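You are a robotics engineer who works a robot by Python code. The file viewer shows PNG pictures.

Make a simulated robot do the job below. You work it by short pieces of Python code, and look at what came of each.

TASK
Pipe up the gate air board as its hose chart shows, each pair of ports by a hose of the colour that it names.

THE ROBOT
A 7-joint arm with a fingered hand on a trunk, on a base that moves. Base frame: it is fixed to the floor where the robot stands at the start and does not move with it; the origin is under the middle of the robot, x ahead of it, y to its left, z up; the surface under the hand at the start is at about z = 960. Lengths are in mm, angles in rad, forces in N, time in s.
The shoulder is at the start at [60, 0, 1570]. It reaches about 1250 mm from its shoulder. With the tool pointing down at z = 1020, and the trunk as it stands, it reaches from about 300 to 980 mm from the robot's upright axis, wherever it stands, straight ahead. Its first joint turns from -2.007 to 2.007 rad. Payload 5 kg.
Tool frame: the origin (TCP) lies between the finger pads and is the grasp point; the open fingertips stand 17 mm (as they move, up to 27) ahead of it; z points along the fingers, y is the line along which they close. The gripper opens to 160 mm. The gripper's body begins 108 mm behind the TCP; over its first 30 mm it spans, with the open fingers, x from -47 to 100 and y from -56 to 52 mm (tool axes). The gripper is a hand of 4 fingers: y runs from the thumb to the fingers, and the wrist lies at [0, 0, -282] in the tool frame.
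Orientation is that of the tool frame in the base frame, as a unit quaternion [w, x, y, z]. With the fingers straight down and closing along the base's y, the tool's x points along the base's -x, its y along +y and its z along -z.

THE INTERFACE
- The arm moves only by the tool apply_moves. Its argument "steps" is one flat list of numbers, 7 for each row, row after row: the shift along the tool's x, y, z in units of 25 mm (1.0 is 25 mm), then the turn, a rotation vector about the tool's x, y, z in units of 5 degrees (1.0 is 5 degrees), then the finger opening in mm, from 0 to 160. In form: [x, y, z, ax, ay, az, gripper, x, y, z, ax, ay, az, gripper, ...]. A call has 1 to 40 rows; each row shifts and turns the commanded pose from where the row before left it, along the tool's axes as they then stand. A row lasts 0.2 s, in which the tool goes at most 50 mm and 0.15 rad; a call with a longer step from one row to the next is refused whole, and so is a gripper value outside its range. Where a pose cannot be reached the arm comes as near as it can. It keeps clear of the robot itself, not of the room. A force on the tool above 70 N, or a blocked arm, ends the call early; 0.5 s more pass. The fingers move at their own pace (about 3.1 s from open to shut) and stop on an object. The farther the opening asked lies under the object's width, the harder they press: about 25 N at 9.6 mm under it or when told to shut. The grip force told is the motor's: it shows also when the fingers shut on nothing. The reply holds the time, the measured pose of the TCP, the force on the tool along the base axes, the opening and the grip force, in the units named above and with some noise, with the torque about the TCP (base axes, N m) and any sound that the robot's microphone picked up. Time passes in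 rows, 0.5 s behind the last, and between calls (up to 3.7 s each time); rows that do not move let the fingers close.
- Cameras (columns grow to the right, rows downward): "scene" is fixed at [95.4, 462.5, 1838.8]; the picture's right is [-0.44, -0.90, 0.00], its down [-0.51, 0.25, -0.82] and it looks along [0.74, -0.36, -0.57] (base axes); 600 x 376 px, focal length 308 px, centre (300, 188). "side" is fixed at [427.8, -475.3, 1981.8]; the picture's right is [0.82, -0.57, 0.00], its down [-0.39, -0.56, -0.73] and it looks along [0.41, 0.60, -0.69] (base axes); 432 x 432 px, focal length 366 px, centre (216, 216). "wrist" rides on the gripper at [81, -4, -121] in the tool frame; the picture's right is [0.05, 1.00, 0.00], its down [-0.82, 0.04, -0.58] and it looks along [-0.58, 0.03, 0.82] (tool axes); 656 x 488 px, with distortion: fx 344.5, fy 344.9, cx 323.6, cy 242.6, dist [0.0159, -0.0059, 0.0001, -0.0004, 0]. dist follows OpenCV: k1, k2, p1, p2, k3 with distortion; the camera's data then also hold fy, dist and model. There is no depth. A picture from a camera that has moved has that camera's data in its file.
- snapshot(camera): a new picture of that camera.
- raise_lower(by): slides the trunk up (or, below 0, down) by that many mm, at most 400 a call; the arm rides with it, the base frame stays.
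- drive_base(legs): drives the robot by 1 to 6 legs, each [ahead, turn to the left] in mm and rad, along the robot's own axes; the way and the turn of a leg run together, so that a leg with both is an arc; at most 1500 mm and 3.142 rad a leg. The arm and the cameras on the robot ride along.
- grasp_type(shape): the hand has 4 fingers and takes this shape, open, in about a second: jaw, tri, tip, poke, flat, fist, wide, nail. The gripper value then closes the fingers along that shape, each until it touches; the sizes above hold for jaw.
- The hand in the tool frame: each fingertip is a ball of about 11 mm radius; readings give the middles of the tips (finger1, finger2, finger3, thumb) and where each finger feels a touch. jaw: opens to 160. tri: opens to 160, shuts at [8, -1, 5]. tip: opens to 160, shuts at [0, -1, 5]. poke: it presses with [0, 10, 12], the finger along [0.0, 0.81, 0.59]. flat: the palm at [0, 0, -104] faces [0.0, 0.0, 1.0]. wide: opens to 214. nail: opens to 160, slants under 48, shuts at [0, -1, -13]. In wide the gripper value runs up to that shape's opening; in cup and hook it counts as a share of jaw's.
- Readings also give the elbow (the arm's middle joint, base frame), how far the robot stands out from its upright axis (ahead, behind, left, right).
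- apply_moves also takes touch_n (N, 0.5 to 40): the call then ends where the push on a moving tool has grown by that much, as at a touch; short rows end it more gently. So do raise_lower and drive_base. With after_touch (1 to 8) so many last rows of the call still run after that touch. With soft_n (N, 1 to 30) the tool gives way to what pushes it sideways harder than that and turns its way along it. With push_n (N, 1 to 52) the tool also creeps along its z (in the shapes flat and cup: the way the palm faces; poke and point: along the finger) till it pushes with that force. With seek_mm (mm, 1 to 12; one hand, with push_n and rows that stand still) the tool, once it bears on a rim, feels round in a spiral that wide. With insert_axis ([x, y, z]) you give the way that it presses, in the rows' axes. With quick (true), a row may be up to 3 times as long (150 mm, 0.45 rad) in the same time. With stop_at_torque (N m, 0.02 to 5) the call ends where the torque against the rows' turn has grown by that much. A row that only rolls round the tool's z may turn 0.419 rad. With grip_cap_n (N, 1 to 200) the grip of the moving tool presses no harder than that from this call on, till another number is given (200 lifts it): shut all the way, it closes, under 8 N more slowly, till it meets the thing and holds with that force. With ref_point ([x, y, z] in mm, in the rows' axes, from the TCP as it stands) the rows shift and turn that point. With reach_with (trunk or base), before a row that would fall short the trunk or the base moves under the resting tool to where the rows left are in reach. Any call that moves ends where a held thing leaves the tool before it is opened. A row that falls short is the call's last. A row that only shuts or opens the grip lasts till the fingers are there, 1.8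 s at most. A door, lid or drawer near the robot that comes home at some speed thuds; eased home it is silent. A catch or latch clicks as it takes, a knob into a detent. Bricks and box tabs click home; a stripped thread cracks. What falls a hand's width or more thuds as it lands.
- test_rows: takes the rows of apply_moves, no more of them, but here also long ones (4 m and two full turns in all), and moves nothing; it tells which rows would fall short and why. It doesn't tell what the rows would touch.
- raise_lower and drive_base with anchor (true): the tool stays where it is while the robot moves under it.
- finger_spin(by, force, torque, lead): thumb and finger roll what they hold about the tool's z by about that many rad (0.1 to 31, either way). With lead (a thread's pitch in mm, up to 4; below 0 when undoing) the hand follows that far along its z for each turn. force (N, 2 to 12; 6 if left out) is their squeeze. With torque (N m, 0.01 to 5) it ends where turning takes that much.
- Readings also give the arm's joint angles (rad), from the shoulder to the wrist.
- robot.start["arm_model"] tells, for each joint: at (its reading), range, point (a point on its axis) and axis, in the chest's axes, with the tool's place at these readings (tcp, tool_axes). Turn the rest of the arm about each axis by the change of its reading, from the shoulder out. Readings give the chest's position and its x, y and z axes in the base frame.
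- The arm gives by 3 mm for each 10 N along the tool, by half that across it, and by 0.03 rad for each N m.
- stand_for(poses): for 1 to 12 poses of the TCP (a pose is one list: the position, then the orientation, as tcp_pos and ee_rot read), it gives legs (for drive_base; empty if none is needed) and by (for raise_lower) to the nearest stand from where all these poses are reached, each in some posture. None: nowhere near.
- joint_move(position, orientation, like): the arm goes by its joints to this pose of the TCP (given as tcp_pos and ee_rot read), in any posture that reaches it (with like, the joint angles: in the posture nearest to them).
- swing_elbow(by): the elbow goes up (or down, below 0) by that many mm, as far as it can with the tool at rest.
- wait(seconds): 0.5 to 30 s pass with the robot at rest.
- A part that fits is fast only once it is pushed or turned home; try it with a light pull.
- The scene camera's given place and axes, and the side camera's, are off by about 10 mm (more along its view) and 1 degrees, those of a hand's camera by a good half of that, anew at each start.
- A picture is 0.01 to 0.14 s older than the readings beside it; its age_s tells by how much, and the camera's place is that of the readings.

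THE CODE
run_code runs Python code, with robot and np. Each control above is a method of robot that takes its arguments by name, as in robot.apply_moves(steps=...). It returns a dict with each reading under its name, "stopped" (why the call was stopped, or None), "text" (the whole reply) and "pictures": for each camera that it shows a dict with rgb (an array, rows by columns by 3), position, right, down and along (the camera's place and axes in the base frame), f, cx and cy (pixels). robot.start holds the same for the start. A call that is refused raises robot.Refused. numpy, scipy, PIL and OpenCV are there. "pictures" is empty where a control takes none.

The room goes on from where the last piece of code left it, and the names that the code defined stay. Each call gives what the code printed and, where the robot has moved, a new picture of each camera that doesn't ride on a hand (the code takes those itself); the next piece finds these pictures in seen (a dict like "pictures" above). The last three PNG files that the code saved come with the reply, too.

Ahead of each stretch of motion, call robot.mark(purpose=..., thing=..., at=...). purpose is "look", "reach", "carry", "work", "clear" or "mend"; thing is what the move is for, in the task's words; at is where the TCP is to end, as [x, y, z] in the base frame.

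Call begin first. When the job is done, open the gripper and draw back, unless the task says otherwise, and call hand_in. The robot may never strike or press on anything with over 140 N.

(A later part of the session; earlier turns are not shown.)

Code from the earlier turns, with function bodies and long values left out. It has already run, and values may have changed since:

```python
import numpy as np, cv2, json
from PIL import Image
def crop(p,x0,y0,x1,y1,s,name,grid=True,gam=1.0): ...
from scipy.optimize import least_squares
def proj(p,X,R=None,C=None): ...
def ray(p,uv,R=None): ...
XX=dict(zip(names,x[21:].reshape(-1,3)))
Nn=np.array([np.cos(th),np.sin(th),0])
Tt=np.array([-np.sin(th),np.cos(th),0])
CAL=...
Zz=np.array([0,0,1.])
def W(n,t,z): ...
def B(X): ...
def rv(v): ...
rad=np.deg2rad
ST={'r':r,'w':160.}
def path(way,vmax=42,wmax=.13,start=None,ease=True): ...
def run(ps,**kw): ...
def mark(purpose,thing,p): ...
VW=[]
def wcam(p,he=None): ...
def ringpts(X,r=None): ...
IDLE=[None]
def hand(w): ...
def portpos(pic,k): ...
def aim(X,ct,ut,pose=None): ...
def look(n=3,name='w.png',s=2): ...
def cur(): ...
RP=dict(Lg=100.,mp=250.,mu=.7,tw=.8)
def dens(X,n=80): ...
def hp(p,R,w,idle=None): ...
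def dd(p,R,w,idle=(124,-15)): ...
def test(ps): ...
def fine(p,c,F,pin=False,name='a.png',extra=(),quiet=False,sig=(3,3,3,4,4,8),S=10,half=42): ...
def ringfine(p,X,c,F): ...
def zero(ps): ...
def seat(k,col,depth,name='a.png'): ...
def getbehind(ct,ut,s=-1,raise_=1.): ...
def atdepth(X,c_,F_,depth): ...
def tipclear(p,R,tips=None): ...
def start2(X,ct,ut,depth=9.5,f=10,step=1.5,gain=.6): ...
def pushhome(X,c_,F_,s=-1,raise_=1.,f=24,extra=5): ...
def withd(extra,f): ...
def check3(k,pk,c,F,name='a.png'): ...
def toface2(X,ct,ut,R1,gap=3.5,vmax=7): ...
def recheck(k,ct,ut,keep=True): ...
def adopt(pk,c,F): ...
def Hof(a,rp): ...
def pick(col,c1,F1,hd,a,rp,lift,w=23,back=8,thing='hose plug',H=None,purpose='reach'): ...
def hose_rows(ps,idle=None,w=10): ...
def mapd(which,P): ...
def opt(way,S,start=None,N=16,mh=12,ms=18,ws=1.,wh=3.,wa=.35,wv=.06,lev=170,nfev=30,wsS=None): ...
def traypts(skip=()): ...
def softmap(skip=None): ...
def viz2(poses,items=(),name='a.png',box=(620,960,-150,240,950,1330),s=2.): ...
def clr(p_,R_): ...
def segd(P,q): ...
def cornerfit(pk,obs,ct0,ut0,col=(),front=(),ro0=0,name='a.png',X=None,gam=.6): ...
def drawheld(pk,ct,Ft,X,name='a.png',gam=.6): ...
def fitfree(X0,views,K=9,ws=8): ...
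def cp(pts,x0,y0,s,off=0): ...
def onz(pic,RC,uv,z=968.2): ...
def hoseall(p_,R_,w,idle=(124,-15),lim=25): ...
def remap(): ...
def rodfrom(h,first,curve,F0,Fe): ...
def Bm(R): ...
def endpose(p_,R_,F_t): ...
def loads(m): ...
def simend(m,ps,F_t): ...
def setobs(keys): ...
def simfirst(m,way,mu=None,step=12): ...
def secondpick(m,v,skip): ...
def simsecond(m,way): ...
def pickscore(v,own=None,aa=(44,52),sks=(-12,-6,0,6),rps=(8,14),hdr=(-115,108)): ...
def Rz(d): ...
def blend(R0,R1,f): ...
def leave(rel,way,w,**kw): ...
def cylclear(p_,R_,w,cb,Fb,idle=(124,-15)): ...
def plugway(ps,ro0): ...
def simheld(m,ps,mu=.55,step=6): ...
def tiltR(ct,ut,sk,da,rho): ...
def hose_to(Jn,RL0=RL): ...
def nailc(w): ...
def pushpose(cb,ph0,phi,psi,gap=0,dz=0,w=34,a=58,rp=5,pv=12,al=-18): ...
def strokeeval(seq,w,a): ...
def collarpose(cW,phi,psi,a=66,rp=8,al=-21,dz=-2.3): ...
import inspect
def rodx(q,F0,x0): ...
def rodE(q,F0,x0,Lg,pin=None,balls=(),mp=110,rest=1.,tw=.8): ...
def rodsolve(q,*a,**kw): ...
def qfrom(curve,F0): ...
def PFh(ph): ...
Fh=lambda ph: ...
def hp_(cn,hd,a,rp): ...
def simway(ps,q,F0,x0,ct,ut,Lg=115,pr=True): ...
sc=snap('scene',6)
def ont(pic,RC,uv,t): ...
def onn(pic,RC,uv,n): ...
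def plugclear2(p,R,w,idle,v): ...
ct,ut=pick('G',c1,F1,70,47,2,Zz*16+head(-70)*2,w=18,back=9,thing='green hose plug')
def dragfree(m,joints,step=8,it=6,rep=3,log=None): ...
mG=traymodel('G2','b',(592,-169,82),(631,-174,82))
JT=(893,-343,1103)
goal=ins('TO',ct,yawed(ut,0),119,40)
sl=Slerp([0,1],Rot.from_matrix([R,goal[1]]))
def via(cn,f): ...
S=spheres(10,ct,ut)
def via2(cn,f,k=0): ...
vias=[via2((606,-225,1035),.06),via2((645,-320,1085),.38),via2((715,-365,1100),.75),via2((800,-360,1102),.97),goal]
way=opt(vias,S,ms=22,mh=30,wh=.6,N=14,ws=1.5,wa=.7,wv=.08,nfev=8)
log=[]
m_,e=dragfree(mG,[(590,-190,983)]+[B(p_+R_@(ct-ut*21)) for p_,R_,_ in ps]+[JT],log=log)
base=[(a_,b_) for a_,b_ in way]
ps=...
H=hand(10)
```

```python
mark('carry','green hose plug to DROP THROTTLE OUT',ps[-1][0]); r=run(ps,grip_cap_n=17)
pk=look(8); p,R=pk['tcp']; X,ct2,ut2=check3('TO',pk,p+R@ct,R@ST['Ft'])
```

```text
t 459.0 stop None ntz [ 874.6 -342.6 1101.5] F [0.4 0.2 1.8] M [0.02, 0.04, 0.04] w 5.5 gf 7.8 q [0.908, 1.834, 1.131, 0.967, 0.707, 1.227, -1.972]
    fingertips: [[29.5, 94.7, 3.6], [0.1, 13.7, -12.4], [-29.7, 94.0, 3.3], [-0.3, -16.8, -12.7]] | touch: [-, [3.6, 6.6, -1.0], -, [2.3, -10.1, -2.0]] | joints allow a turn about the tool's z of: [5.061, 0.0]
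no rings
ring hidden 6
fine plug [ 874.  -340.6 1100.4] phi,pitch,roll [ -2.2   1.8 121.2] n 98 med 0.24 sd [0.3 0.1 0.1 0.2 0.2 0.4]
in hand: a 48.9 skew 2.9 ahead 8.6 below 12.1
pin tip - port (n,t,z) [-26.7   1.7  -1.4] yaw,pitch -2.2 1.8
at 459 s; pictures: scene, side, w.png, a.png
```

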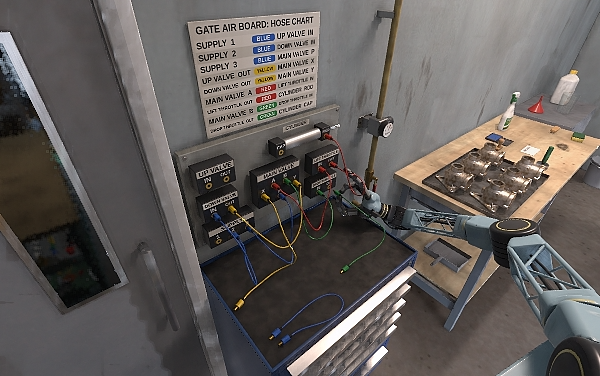

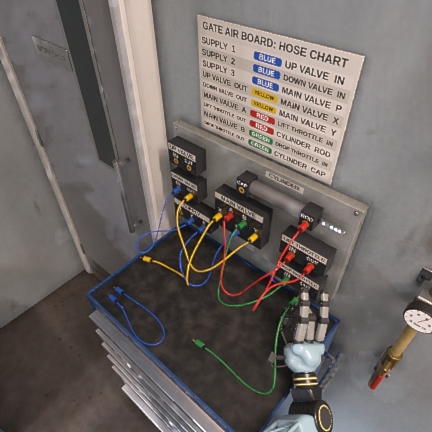

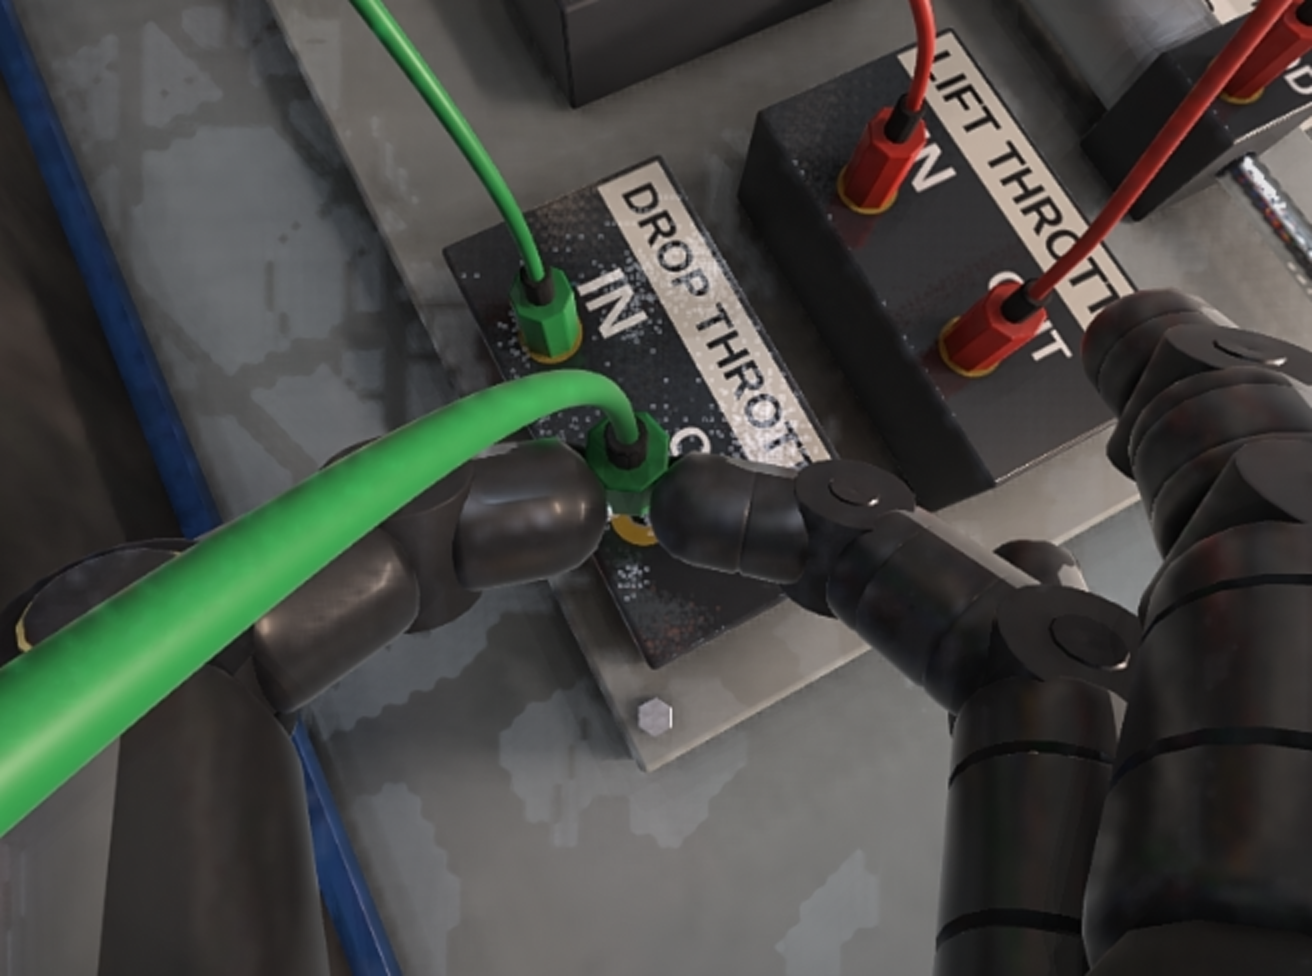

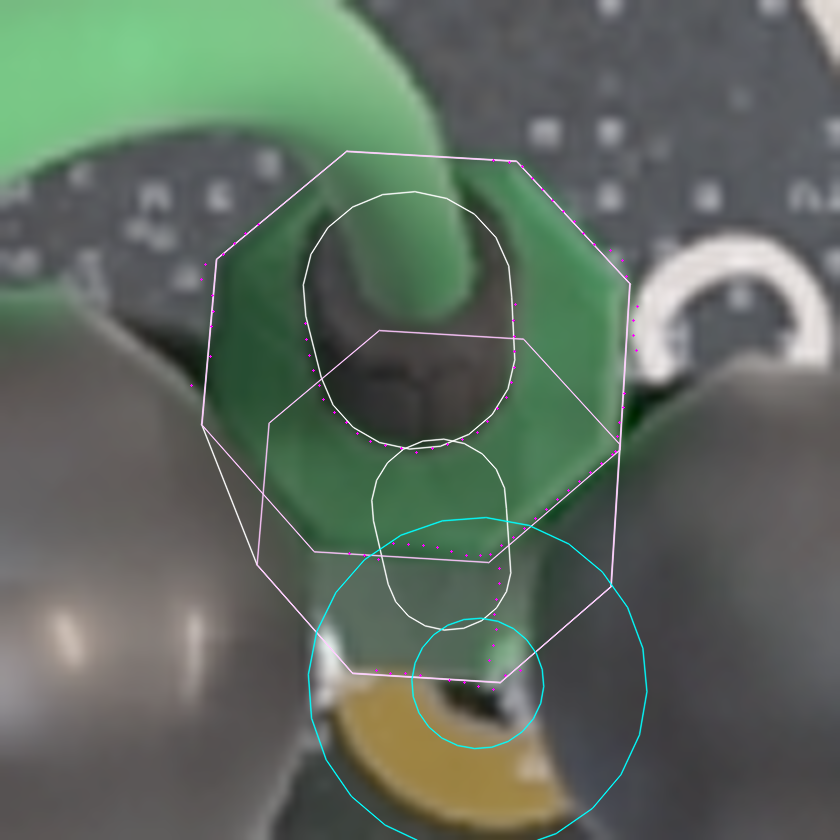

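```python
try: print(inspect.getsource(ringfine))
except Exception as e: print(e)
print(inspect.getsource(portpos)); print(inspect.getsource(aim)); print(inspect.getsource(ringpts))
crop(pk,296,240,340,284,20,'a.png')
```

```text
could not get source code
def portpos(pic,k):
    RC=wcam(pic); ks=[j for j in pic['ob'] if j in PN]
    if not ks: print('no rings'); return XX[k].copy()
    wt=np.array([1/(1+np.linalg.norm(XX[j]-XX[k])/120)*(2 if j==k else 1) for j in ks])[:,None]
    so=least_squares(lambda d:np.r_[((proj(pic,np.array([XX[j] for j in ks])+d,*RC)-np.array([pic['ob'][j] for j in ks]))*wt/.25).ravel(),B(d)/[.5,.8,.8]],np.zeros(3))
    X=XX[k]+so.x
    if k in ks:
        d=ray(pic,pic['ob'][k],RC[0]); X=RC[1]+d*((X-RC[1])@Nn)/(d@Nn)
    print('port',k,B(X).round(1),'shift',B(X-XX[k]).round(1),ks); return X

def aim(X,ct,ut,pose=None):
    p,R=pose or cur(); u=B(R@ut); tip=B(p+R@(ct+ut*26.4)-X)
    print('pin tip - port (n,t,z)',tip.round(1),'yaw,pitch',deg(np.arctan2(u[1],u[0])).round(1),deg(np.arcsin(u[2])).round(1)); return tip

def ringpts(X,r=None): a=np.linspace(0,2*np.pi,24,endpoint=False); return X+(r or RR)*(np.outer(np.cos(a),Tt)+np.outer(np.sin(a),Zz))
at 459 s; pictures: a.png
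```

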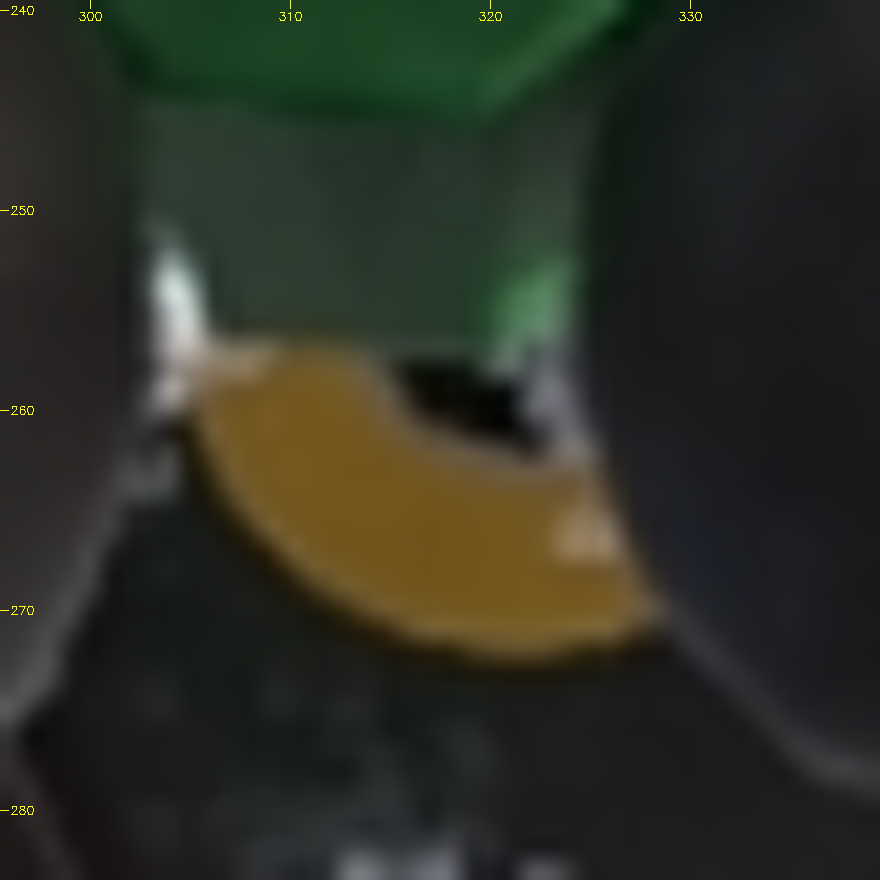

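```python
def handring(pk,X,outer,inner=()):
    RC=wcam(pk); o=[]
    for pts,r_ in ((outer,9.5),(inner,3.7)):
        for uv in pts:
            d=ray(pk,np.array(uv,float),RC[0]); o.append((B(RC[1]+d*((X-RC[1])@Nn)/(d@Nn))[1:],r_))
    c0=B(X)[1:]; so=least_squares(lambda c:[np.linalg.norm(q-c)-r_ for q,r_ in o],c0); print('ring shift',(so.x-c0).round(2),'res',so.fun.round(2)); return W(B(X)[0],*so.x)
X=handring(pk,XX['TO'],cp([(192,420),(215,485),(262,550),(320,600),(400,638),(480,657),(560,657),(640,638)],296,240,20,0),cp([(388,375),(415,420),(470,450),(525,463)],296,240,20,0))
ct,ut=ct2,ut2; aim(X,ct,ut)
R1=tiltR(ct,ut,2,0,119.5)
for dep in (-3.5,7.5,9.3):
    q=X+Nn*dep-R1@(ct+ut*26.4); print(dep,dd(q,R1,10,None),dd(q,R1,18)[0],tipclear(q,R1))
q=X-Nn*3.5-R1@(ct+ut*26.4); q2=X+Nn*14-R1@(ct+ut*26.4)
test(path([(q,R1,0),(q2,R1,0)],vmax=7,wmax=.04))
```

```text
ring shift [0.52 1.49] res [-0.11 -0.01 -0.03 -0.05 -0.13 -0.11 -0.07 -0.02  0.1   0.16  0.05  0.22]
pin tip - port (n,t,z) [-26.7   1.1  -2.9] yaw,pitch -2.2 1.8
-3.5 ([(18, 'f3', 'DROP'), (19, 'f1', 'plugLO')], [(21, 'f1', 'LR'), (48, 'nails', 'BT')]) [(20, 'wrist', 'rimR'), (23, 'nails', 'DROP')] [(35.8, 'LIFT', array([ 880., -376., 1196.])), (17.1, 'DROP', array([ 925., -408., 1174.]))]
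7.5 ([(12, 'nails', 'DROP'), (15, 'f1', 'plugLO')], [(20, 'f1', 'LR'), (48, 'nails', 'BT')]) [(12, 'nails', 'DROP'), (20, 'wrist', 'rimR')] [(24.8, 'LIFT', array([ 891., -376., 1196.])), (17.0, 'DROP', array([ 936., -408., 1174.]))]
9.3 ([(10, 'nails', 'DROP'), (15, 'f1', 'plugLO')], [(20, 'f1', 'LR'), (48, 'nails', 'BT')]) [(10, 'nails', 'DROP'), (20, 'wrist', 'rimR')] [(23.0, 'LIFT', array([ 893., -376., 1196.])), (17.0, 'DROP', array([ 937., -408., 1174.]))]
8 rows [(6, 'nails', 'DROP', 7), (15, 'f1', 'LIFT', 7), (15, 'f1', 'plugLO', 5), (18, 'wrist', 'rimR', 0), (20, 'f1', 'LR', 0), (48, 'nails', 'BT', 1)] 
  every row is in reach
fingertips at the last pose, as now bent (base frame): [[961.0, -152.0, 1199.0], [966.0, -135.0, 1112.0], [1013.0, -173.0, 1176.0], [961.0, -120.0, 1085.0]]
at 459 s; pictures: scene, side
```

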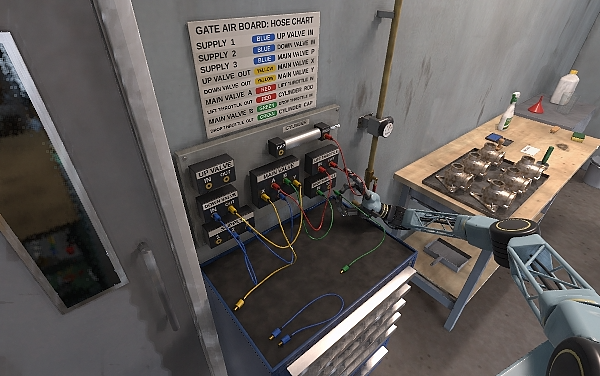

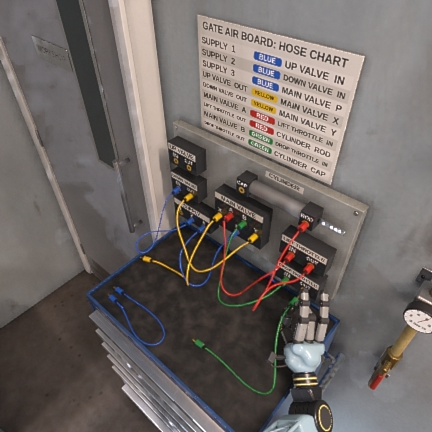

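```python
pkA=pk; XA=X.copy()
r=toface2(X,ct,ut,R1,gap=3.5)
def faceim(pk,X,tr,zr,s=6):
    t=np.arange(tr[1],tr[0],-1/s); z=np.arange(zr[1],zr[0],-1/s); T,Z=np.meshgrid(t,z); P=X+T.reshape(-1,1)*Tt+Z.reshape(-1,1)*Zz
    uv=proj(pk,P,*wcam(pk)).reshape(len(z),len(t),2).astype(np.float32); return cv2.remap(pk['rgb'],uv[...,0],uv[...,1],cv2.INTER_CUBIC)
def track(pkA,pkB,X,tr,zr,s=6,m=4):
    A=faceim(pkA,X,tr,zr,s); Bi=faceim(pkB,X,(tr[0]-m,tr[1]+m),(zr[0]-m,zr[1]+m),s); g=lambda a:a.astype(np.float32).mean(2)
    c=cv2.matchTemplate(g(Bi),g(A),cv2.TM_CCOEFF_NORMED); j,i=np.unravel_index(c.argmax(),c.shape); d=np.array([m-i/s,m-j/s]); print('track',d.round(2),c.max().round(2)); return d
pk=look(6)
Image.fromarray(np.hstack([faceim(q_,X,(-45,100),(-25,65),5) for q_ in (pkA,pk)])).save('b.png')
p,R=pk['tcp']; c,F=fine(pk,p+R@ct,R@ST['Ft'],name='a.png',sig=(3,3,3,4,4,4)); ct2,ut2=R.T@(c-p),R.T@F[:,0]; print(ct2.round(1),ct.round(1),ut2.round(3),ut.round(3)); aim(X,ct,ut)
```

```text
t 460.6 stop None ntz [ 897.3 -346.6 1105. ] F [ 1.  -0.1 -0.2] M [0.01, -0.03, -0.02] w 5.4 gf 7.9 q [0.824, 1.824, 1.094, 0.85, 0.777, 1.295, -1.908]
    fingertips: [[29.7, 95.0, 4.9], [0.8, 13.1, -11.4], [-29.7, 94.0, 3.3], [-0.3, -16.8, -12.7]] | touch: [-, [2.8, 5.5, -1.1], -, [2.4, -10.9, -2.0]] | joints allow a turn about the tool's z of: [4.887, 0.0]
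fine plug [ 898.5 -342.2 1104.1] phi,pitch,roll [ -0.2  -0.8 121.7] n 91 med 0.28 sd [0.4 0.2 0.1 0.2 0.3 0.5]
[ 0.7 -1.3  3.5] [ 1.4 -1.1  2.2] [-0.758  0.023  0.652] [-0.752  0.05   0.657]
pin tip - port (n,t,z) [-3.5 -0.3  0.2] yaw,pitch -0.7 0.7
at 461 s; pictures: scene, side, w.png, b.png, a.png
```

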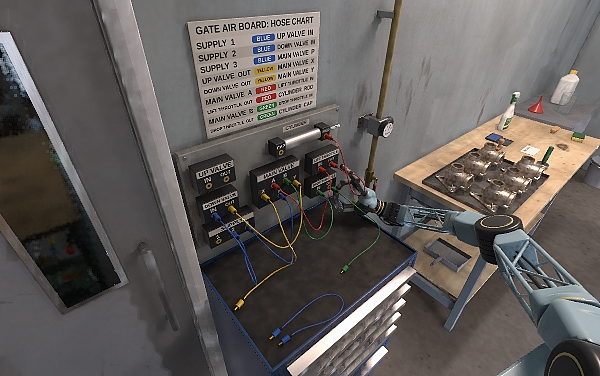

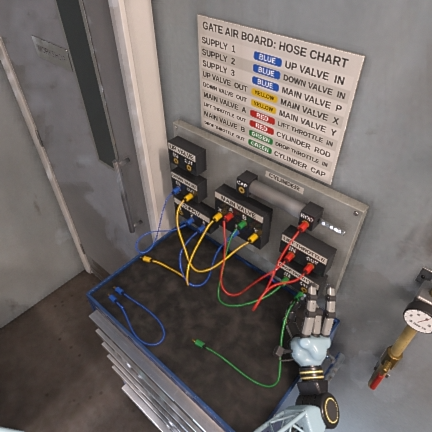

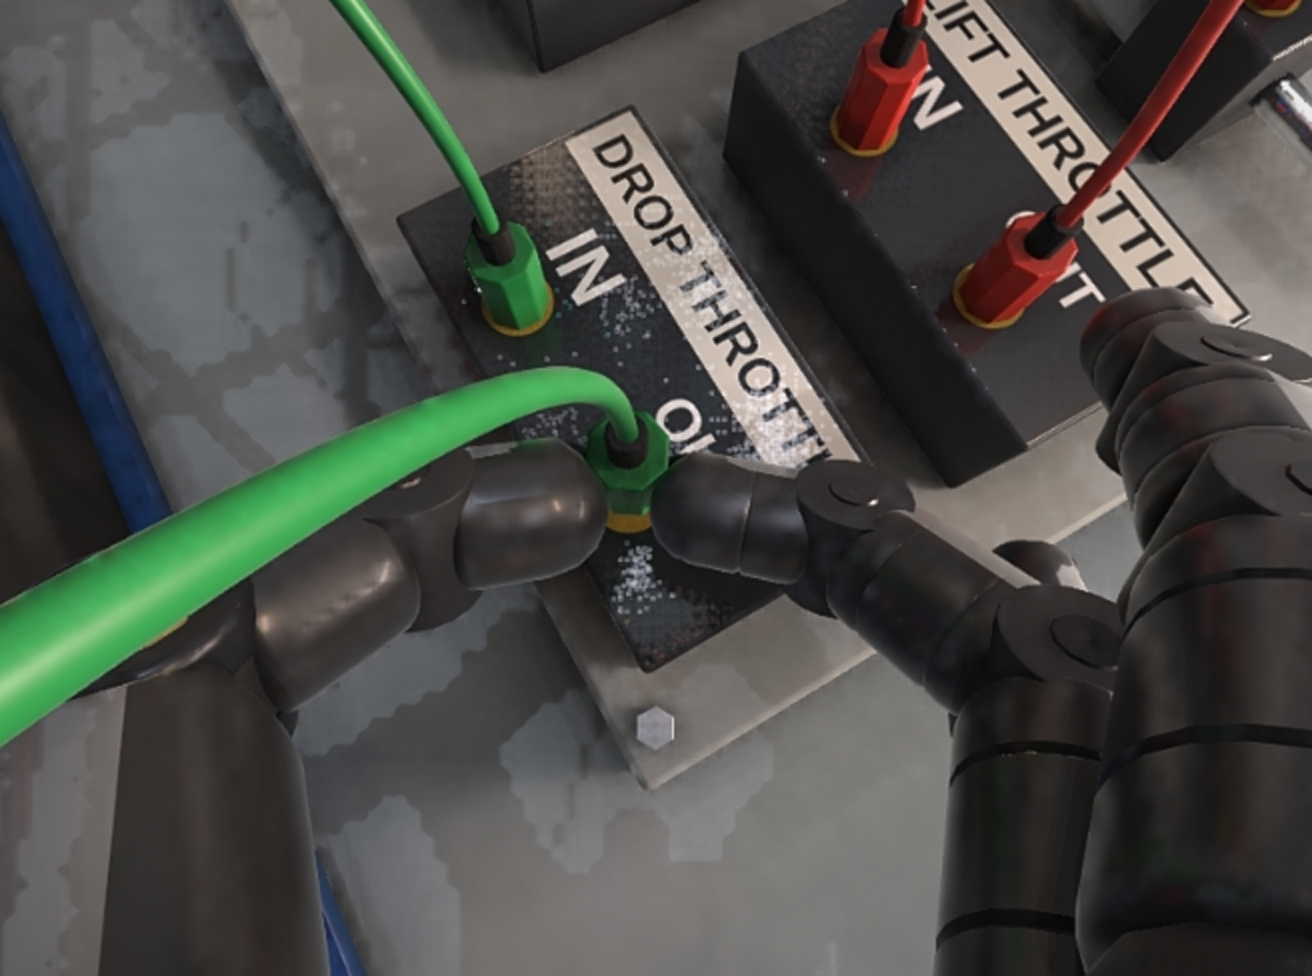

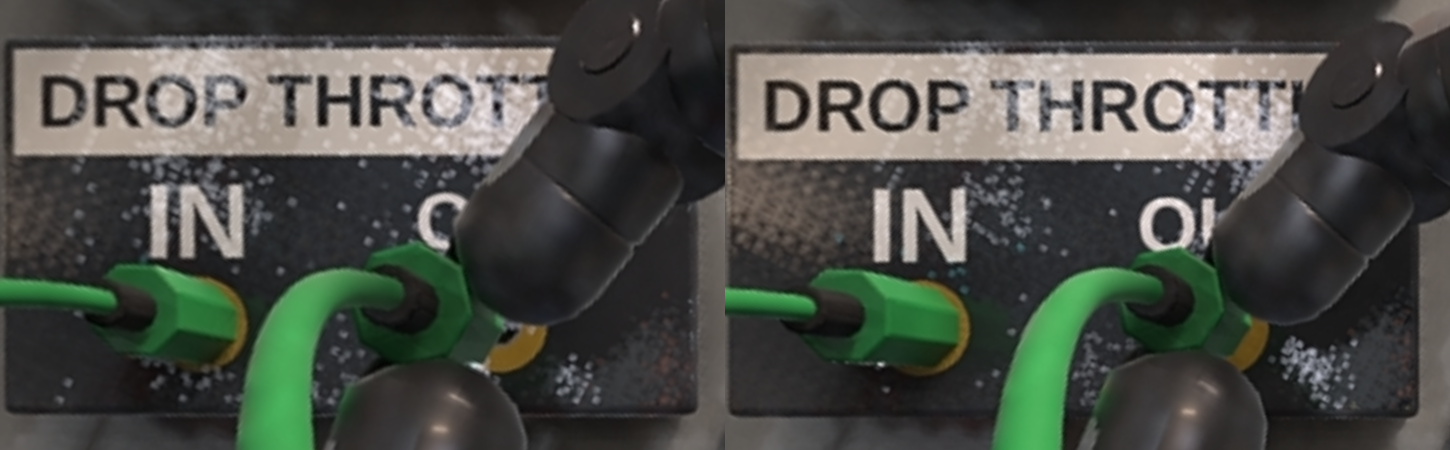

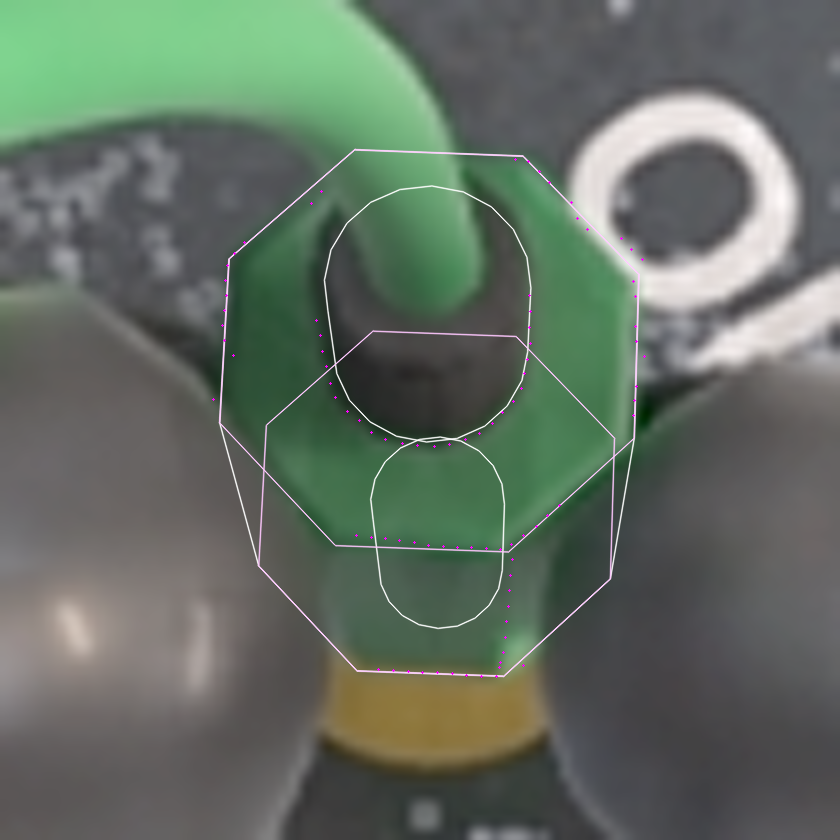

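```python
d=track(pkA,pk,X,(0,75),(15,58)); X=X+Tt*d[0]+Zz*d[1]
ct,ut=ct*.65+ct2*.35,(ut*.65+ut2*.35)/np.linalg.norm(ut*.65+ut2*.35); aim(X,ct,ut)
mark('work','green hose plug into DROP THROTTLE OUT',X+Nn*9.3-cur()[1]@(ct+ut*26.4)); dep=start2(X,ct,ut,depth=9.2,f=9)
pk=look(6); aim(X,ct,ut); drawheld(pk,ct,ST['Ft'],X)
```

```text
track [ 0.5 -1. ] 0.89
pin tip - port (n,t,z) [-3.1 -0.6  1. ] yaw,pitch -0.5 0.2
t 462.7 stop None ntz [ 906.7 -346.4 1104.9] F [-3.2 -1.1  0.3] M [0.02, -0.01, -0.02] w 5.7 gf 17.0 q [0.784, 1.826, 1.07, 0.789, 0.812, 1.323, -1.901]
    fingertips: [[29.7, 95.0, 4.9], [0.8, 13.1, -11.4], [-29.7, 94.0, 3.3], [-0.3, -16.8, -12.7]] | touch: [-, [3.5, 7.0, -1.9], -, [3.7, -9.3, -1.4]] | joints allow a turn about the tool's z of: [4.887, 0.0]
depth about 6.8
pin tip - port (n,t,z) [ 6.7 -0.9  0.9] yaw,pitch -0.6 0.4
at 463 s; pictures: scene, side, w.png, a.png
```

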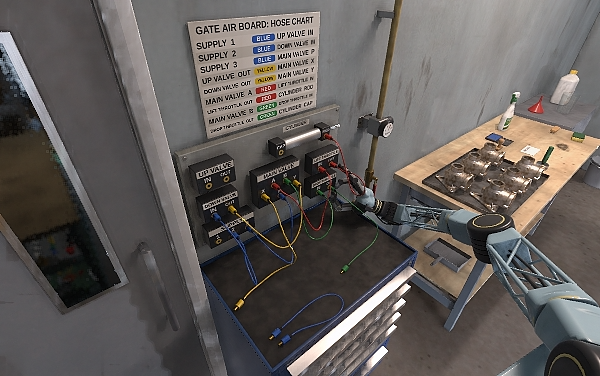

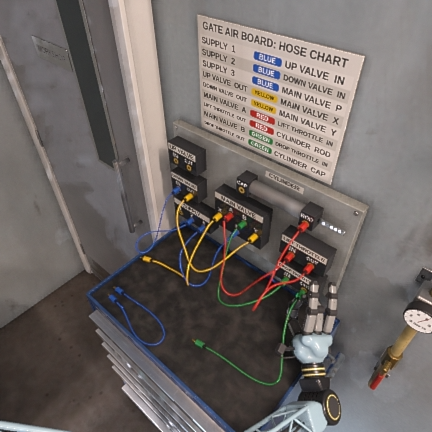

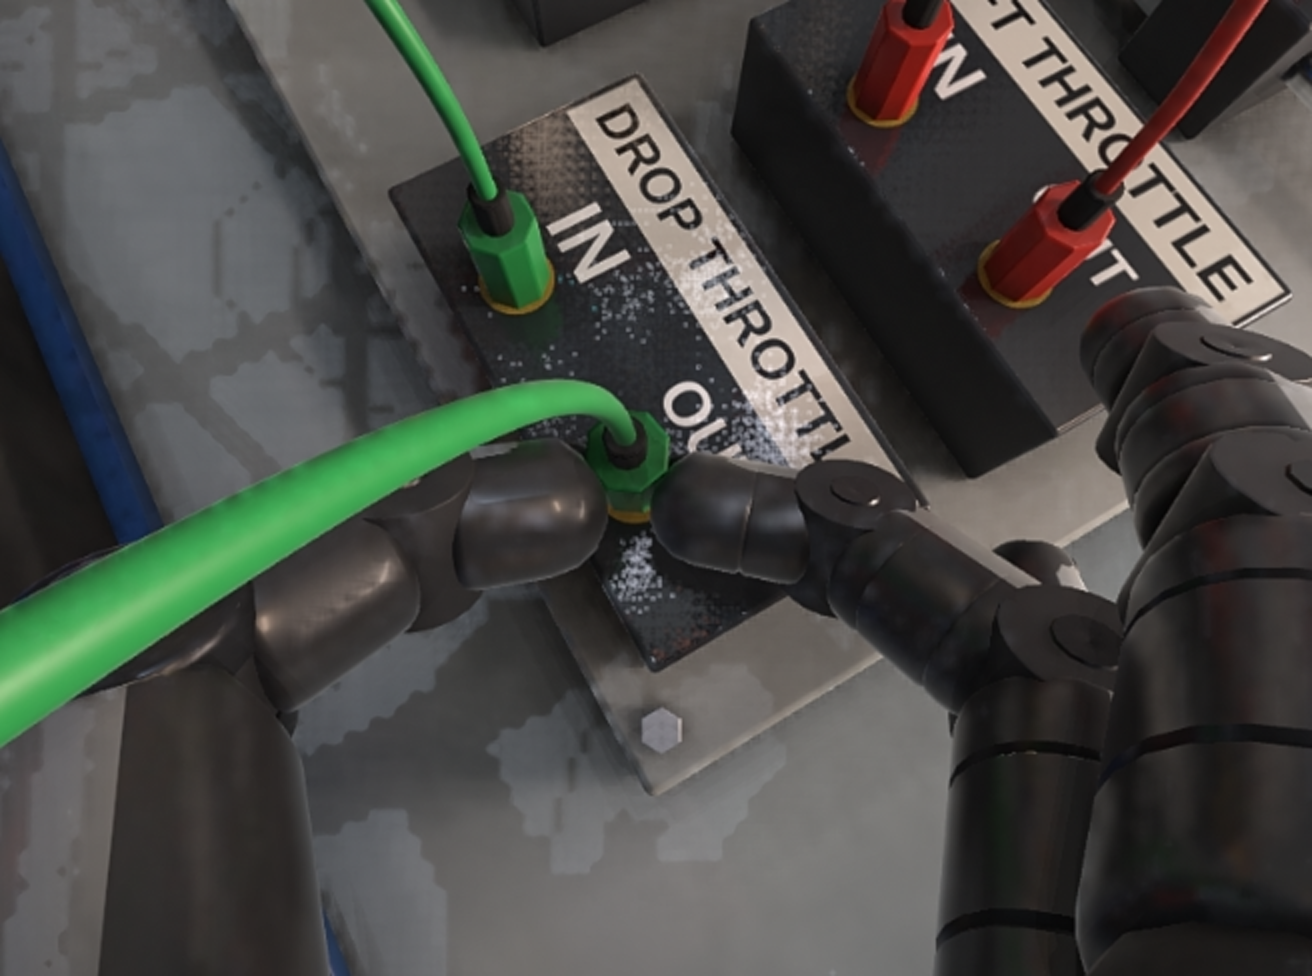

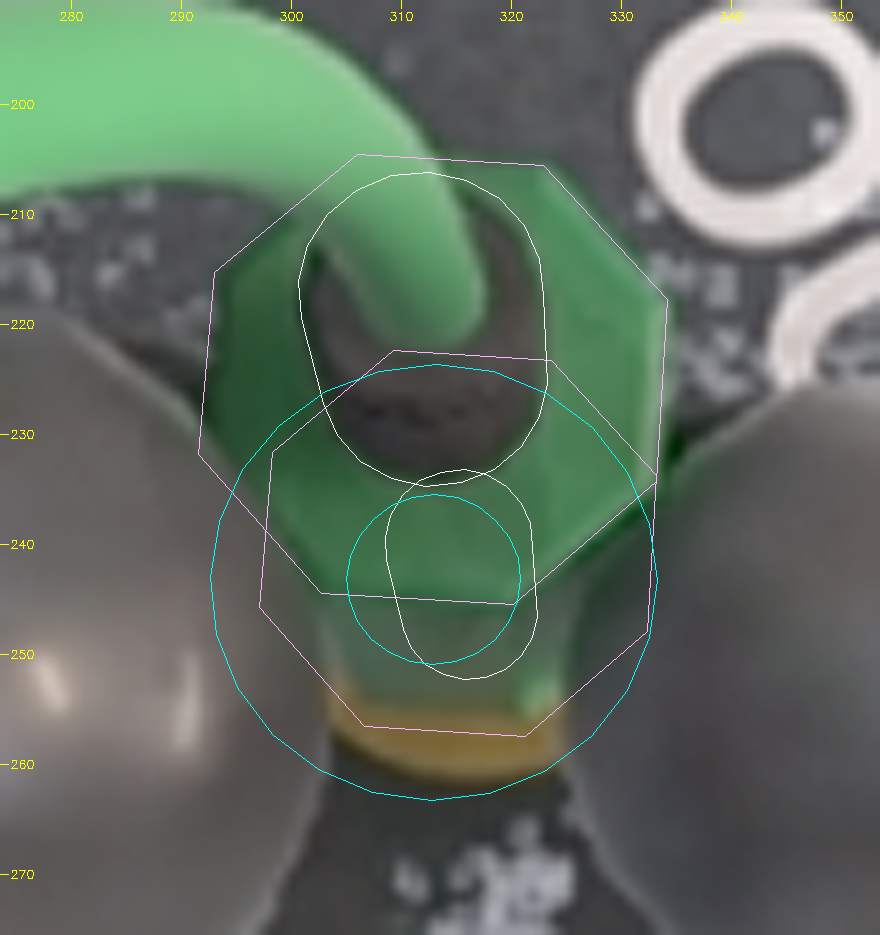

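```python
ps=getbehind(ct,ut); print([dd(p_,R_,int(max(w_,6)//2*2))[0][0] for p_,R_,w_ in ps])
r=run(ps,grip_cap_n=17)
X,c_,F_=seat('TO','G',6.8)
```

```text
shift [-20.4   5.7   3.1]
[(14, 'nails', 'DROP'), (16, 'nails', 'DROP'), (18, 'wrist', 'rimR'), (18, 'wrist', 'rimR'), (18, 'wrist', 'rimR')]
t 465.1 stop None ntz [ 888.7 -340.2 1107.2] F [ 1.2  0.2 -0.1] M [0.01, 0.03, -0.03] w 5.2 gf 0.0 q [0.846, 1.805, 1.065, 0.913, 0.808, 1.281, -1.944]
    fingertips: [[30.9, 121.1, -11.8], [0.0, 10.8, -13.2], [-29.9, 123.3, -13.5], [-1.2, -15.7, -14.2]] | joints allow a turn about the tool's z of: [5.061, -0.349]
no rings
fine plug [ 905.3 -343.3 1103.8] phi,pitch,roll [ -8.1   0.  -11.5] n 28 med 0.19 sd [1.  0.4 0.1 0.4 0.4 1.5]
tip-port [ 4.3 -3.8  1.2] back face in tool [-6.9 -1.4  1.2] pinch y -1.0
at 466 s; pictures: scene, side, w.png, a.png
```

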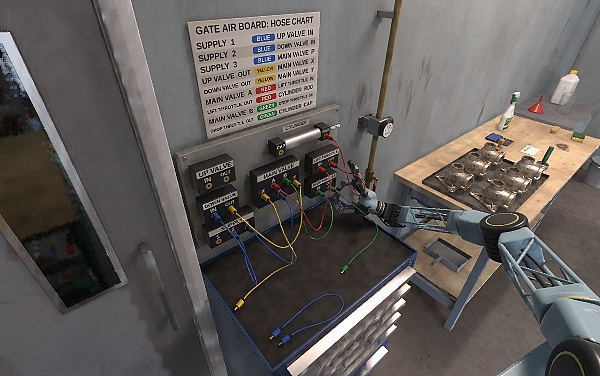

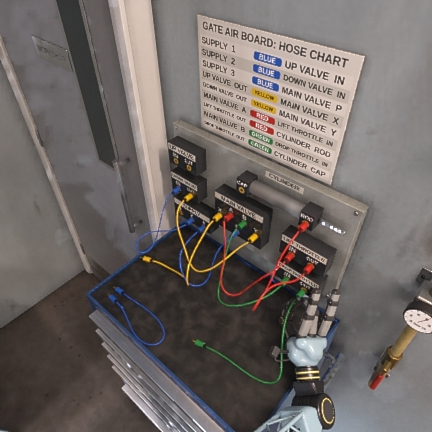

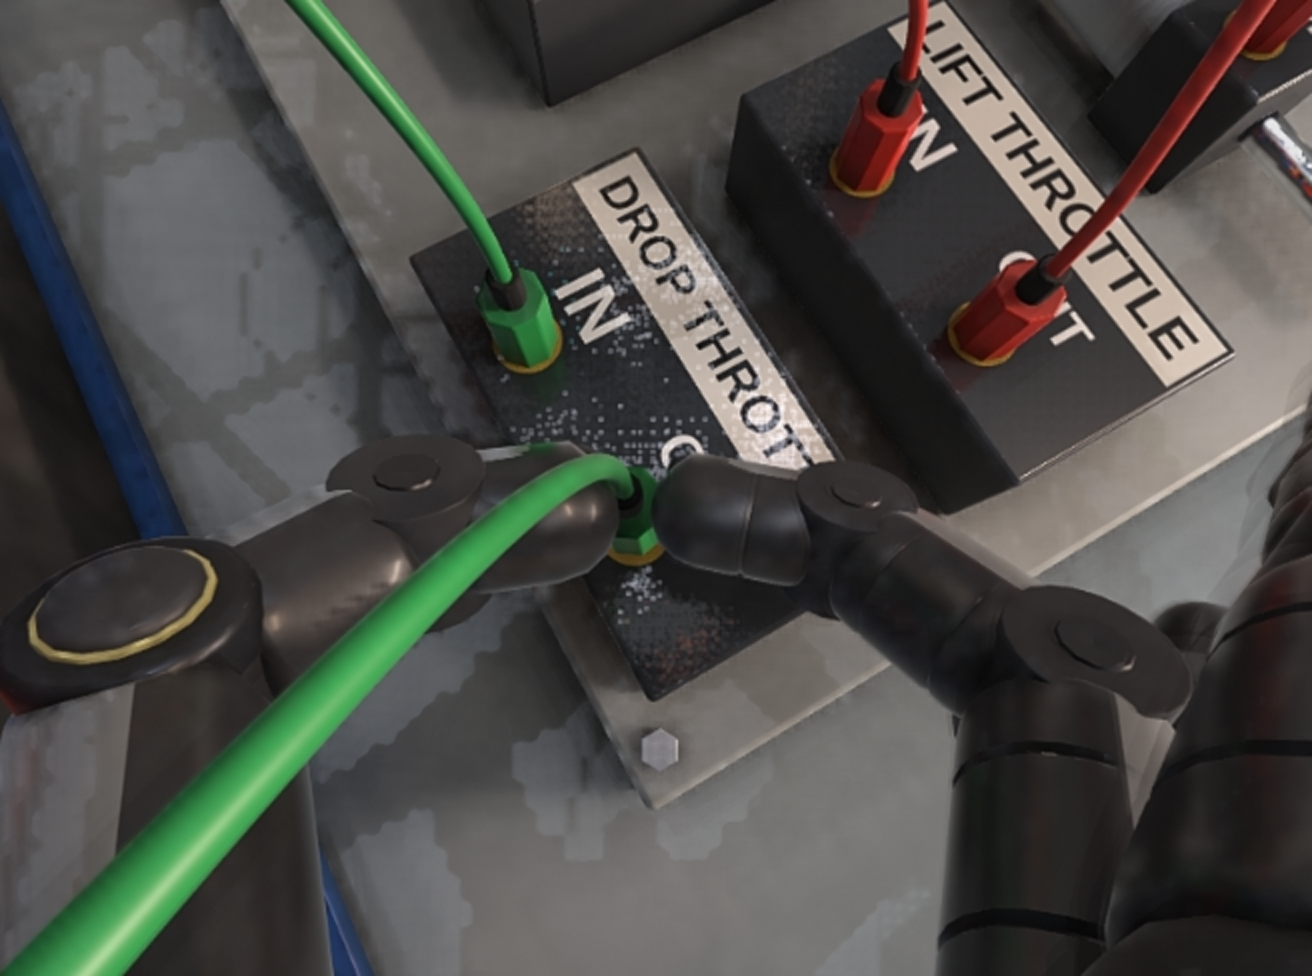

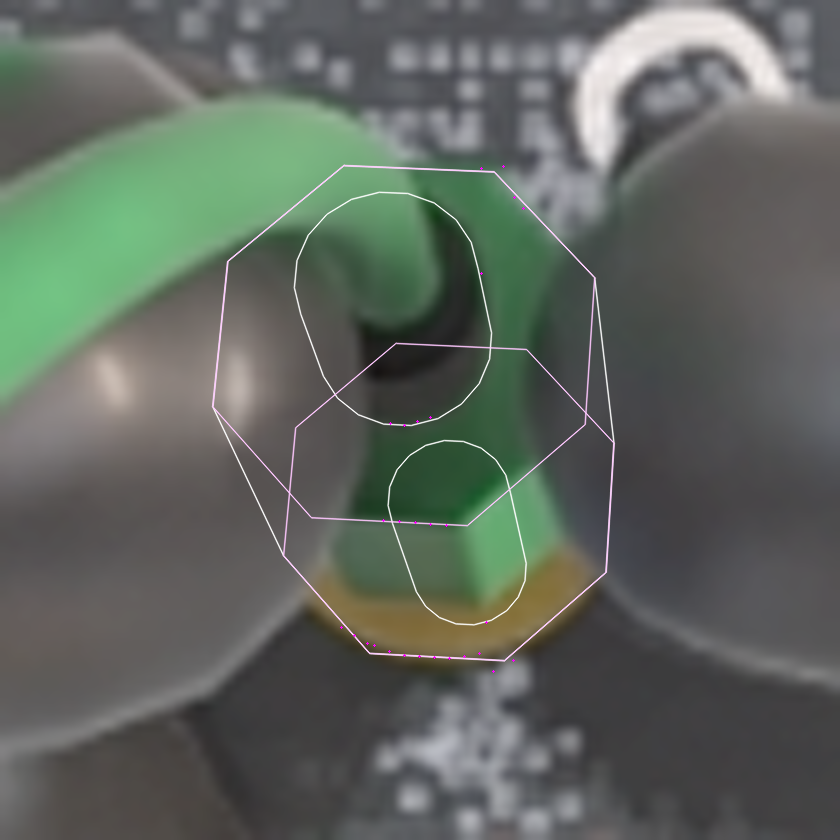

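```python
pk=VW[-1]; crop(pk,292,222,344,292,14,'b.png',gam=.7)
```

```text
at 466 s; pictures: b.png
```

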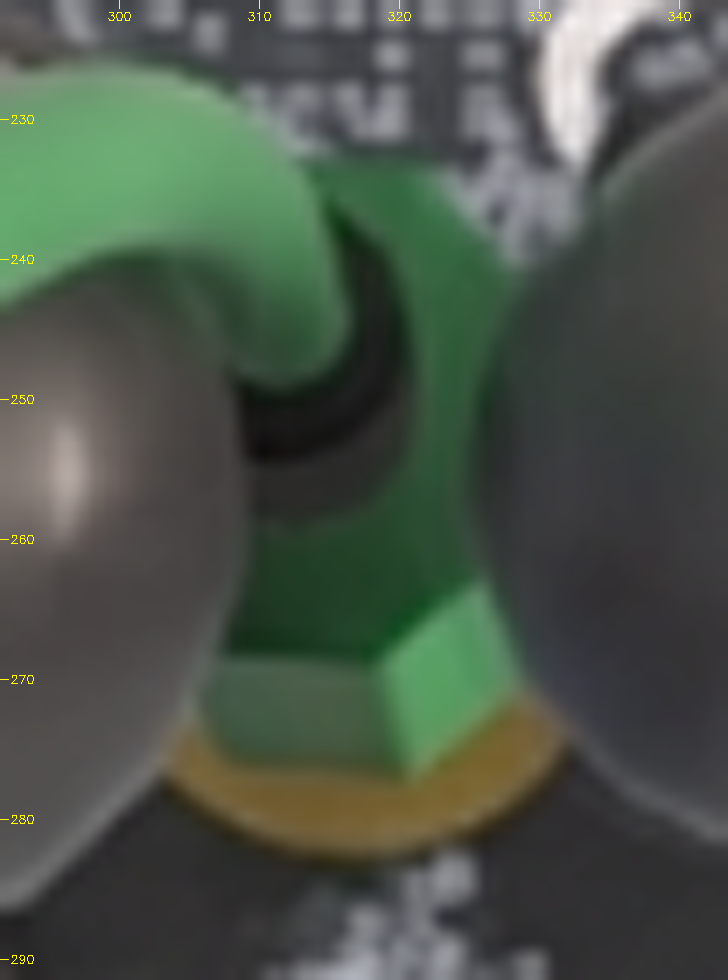

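```python
p,R=pk['tcp']; C_=lambda L:cp(L,292,222,14,0)
X=handring(pk,XX['TO'],C_([(165,772),(220,822),(290,852),(360,860),(440,845),(510,802),(562,745)]))
c0=X+Nn*(6.8-26.4)
c_,F_=cornerfit(pk,[(-1,C_([(378,661)])[0]),(-1,C_([(422,168)])[0]),(1,C_([(410,778)])[0])],R.T@(c0-p),R.T@Nn,col=C_([(310,522),(385,490),(412,420),(400,290)]),front=C_([(260,768),(340,773),(470,732),(510,695)]),ro0=0,X=X)
print('tip-port',B(c_+F_[:,0]*26.4-X).round(1),'axis',B(F_[:,0]).round(2),'back in tool',(R.T@(c_-F_[:,0]*12-p)).round(1)); c6=atdepth(X,c_,F_,6.8); print(B(c6+F_[:,0]*26.4-X).round(1),(R.T@(c6-F_[:,0]*12-p)).round(1),pk['tips'])
```

```text
ring shift [0.77 2.12] res [-0.15  0.    0.05  0.08  0.09 -0.06 -0.11]
res [ 0.1  0.2 -0.  -0.4  0.1  0.1  0.3 -0.9  1.1 -0.4 -0.   0.3 -0.4  0.2] collar 3.82 8.2
ct [-17.8  -0.7  11.5] a 49.8 skew 4.2
tip-port [7.7 0.1 0.3] axis [ 1.   -0.04  0.03] back in tool [-8.7 -1.6  3.8]
[ 6.8 -0.   0.2] [-8.1 -1.6  3. ] [[ 30.9 121.1 -11.8]
 [  0.   10.8 -13.2]
 [-29.9 123.3 -13.5]
 [ -1.2 -15.7 -14.2]]
at 466 s; pictures: a.png
```

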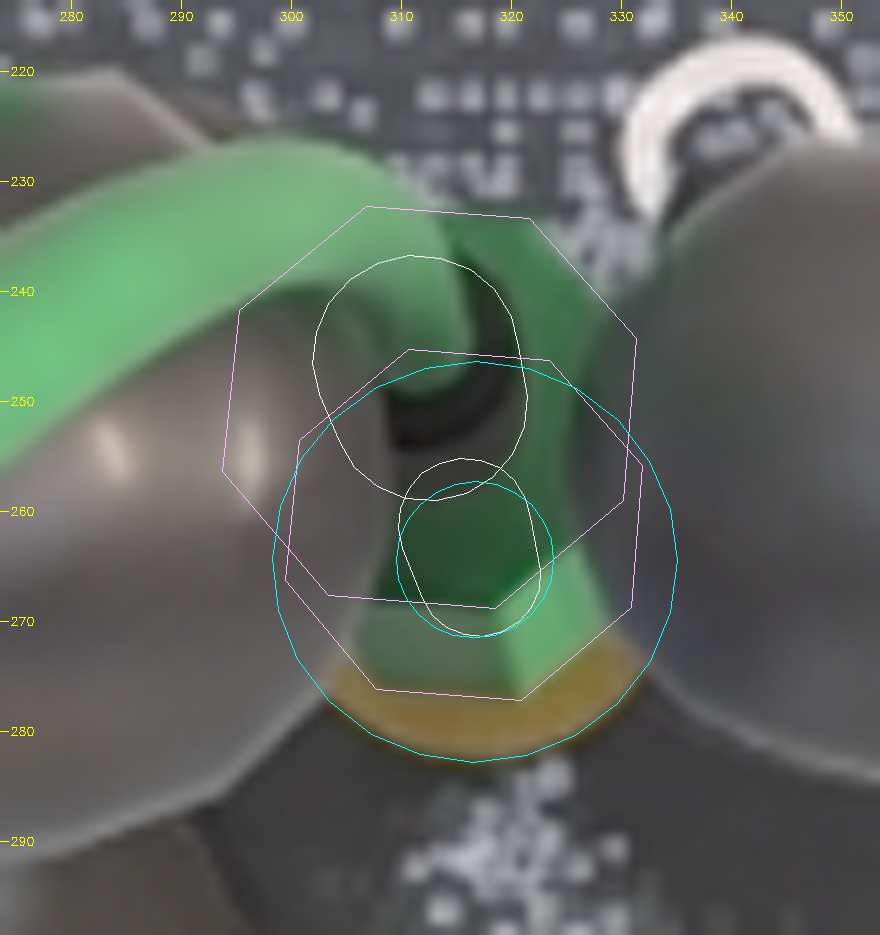

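```python
VW[-1]['tips'][1][1]=13.0; ST['w']=5.5
ok=pushhome(X,c6,F_); print(ok)
pk=look(4)
```

```text
gap 2.3 side [-0.   1.3 -1.1] axis [-0.  -0.2 -0.3] push 14.7
t 471.9 stop None ntz [ 899.4 -340.6 1106.5] F [-13.8   0.4  -1.2] M [-0.03, 0.08, -0.05] w 5.9 gf 0.1 q [0.813, 1.815, 1.068, 0.855, 0.81, 1.297, -1.922]
    fingertips: [[30.5, 124.9, -15.4], [-0.7, 13.9, -12.2], [-29.8, 124.6, -15.6], [0.6, -15.1, -14.0]] | touch: [-, [-5.4, 7.1, -2.0], -, [-6.9, -6.6, -2.7]] | joints allow a turn about the tool's z of: [4.887, -0.175] | heard: snap
True
at 472 s; pictures: scene, side, w.png
```

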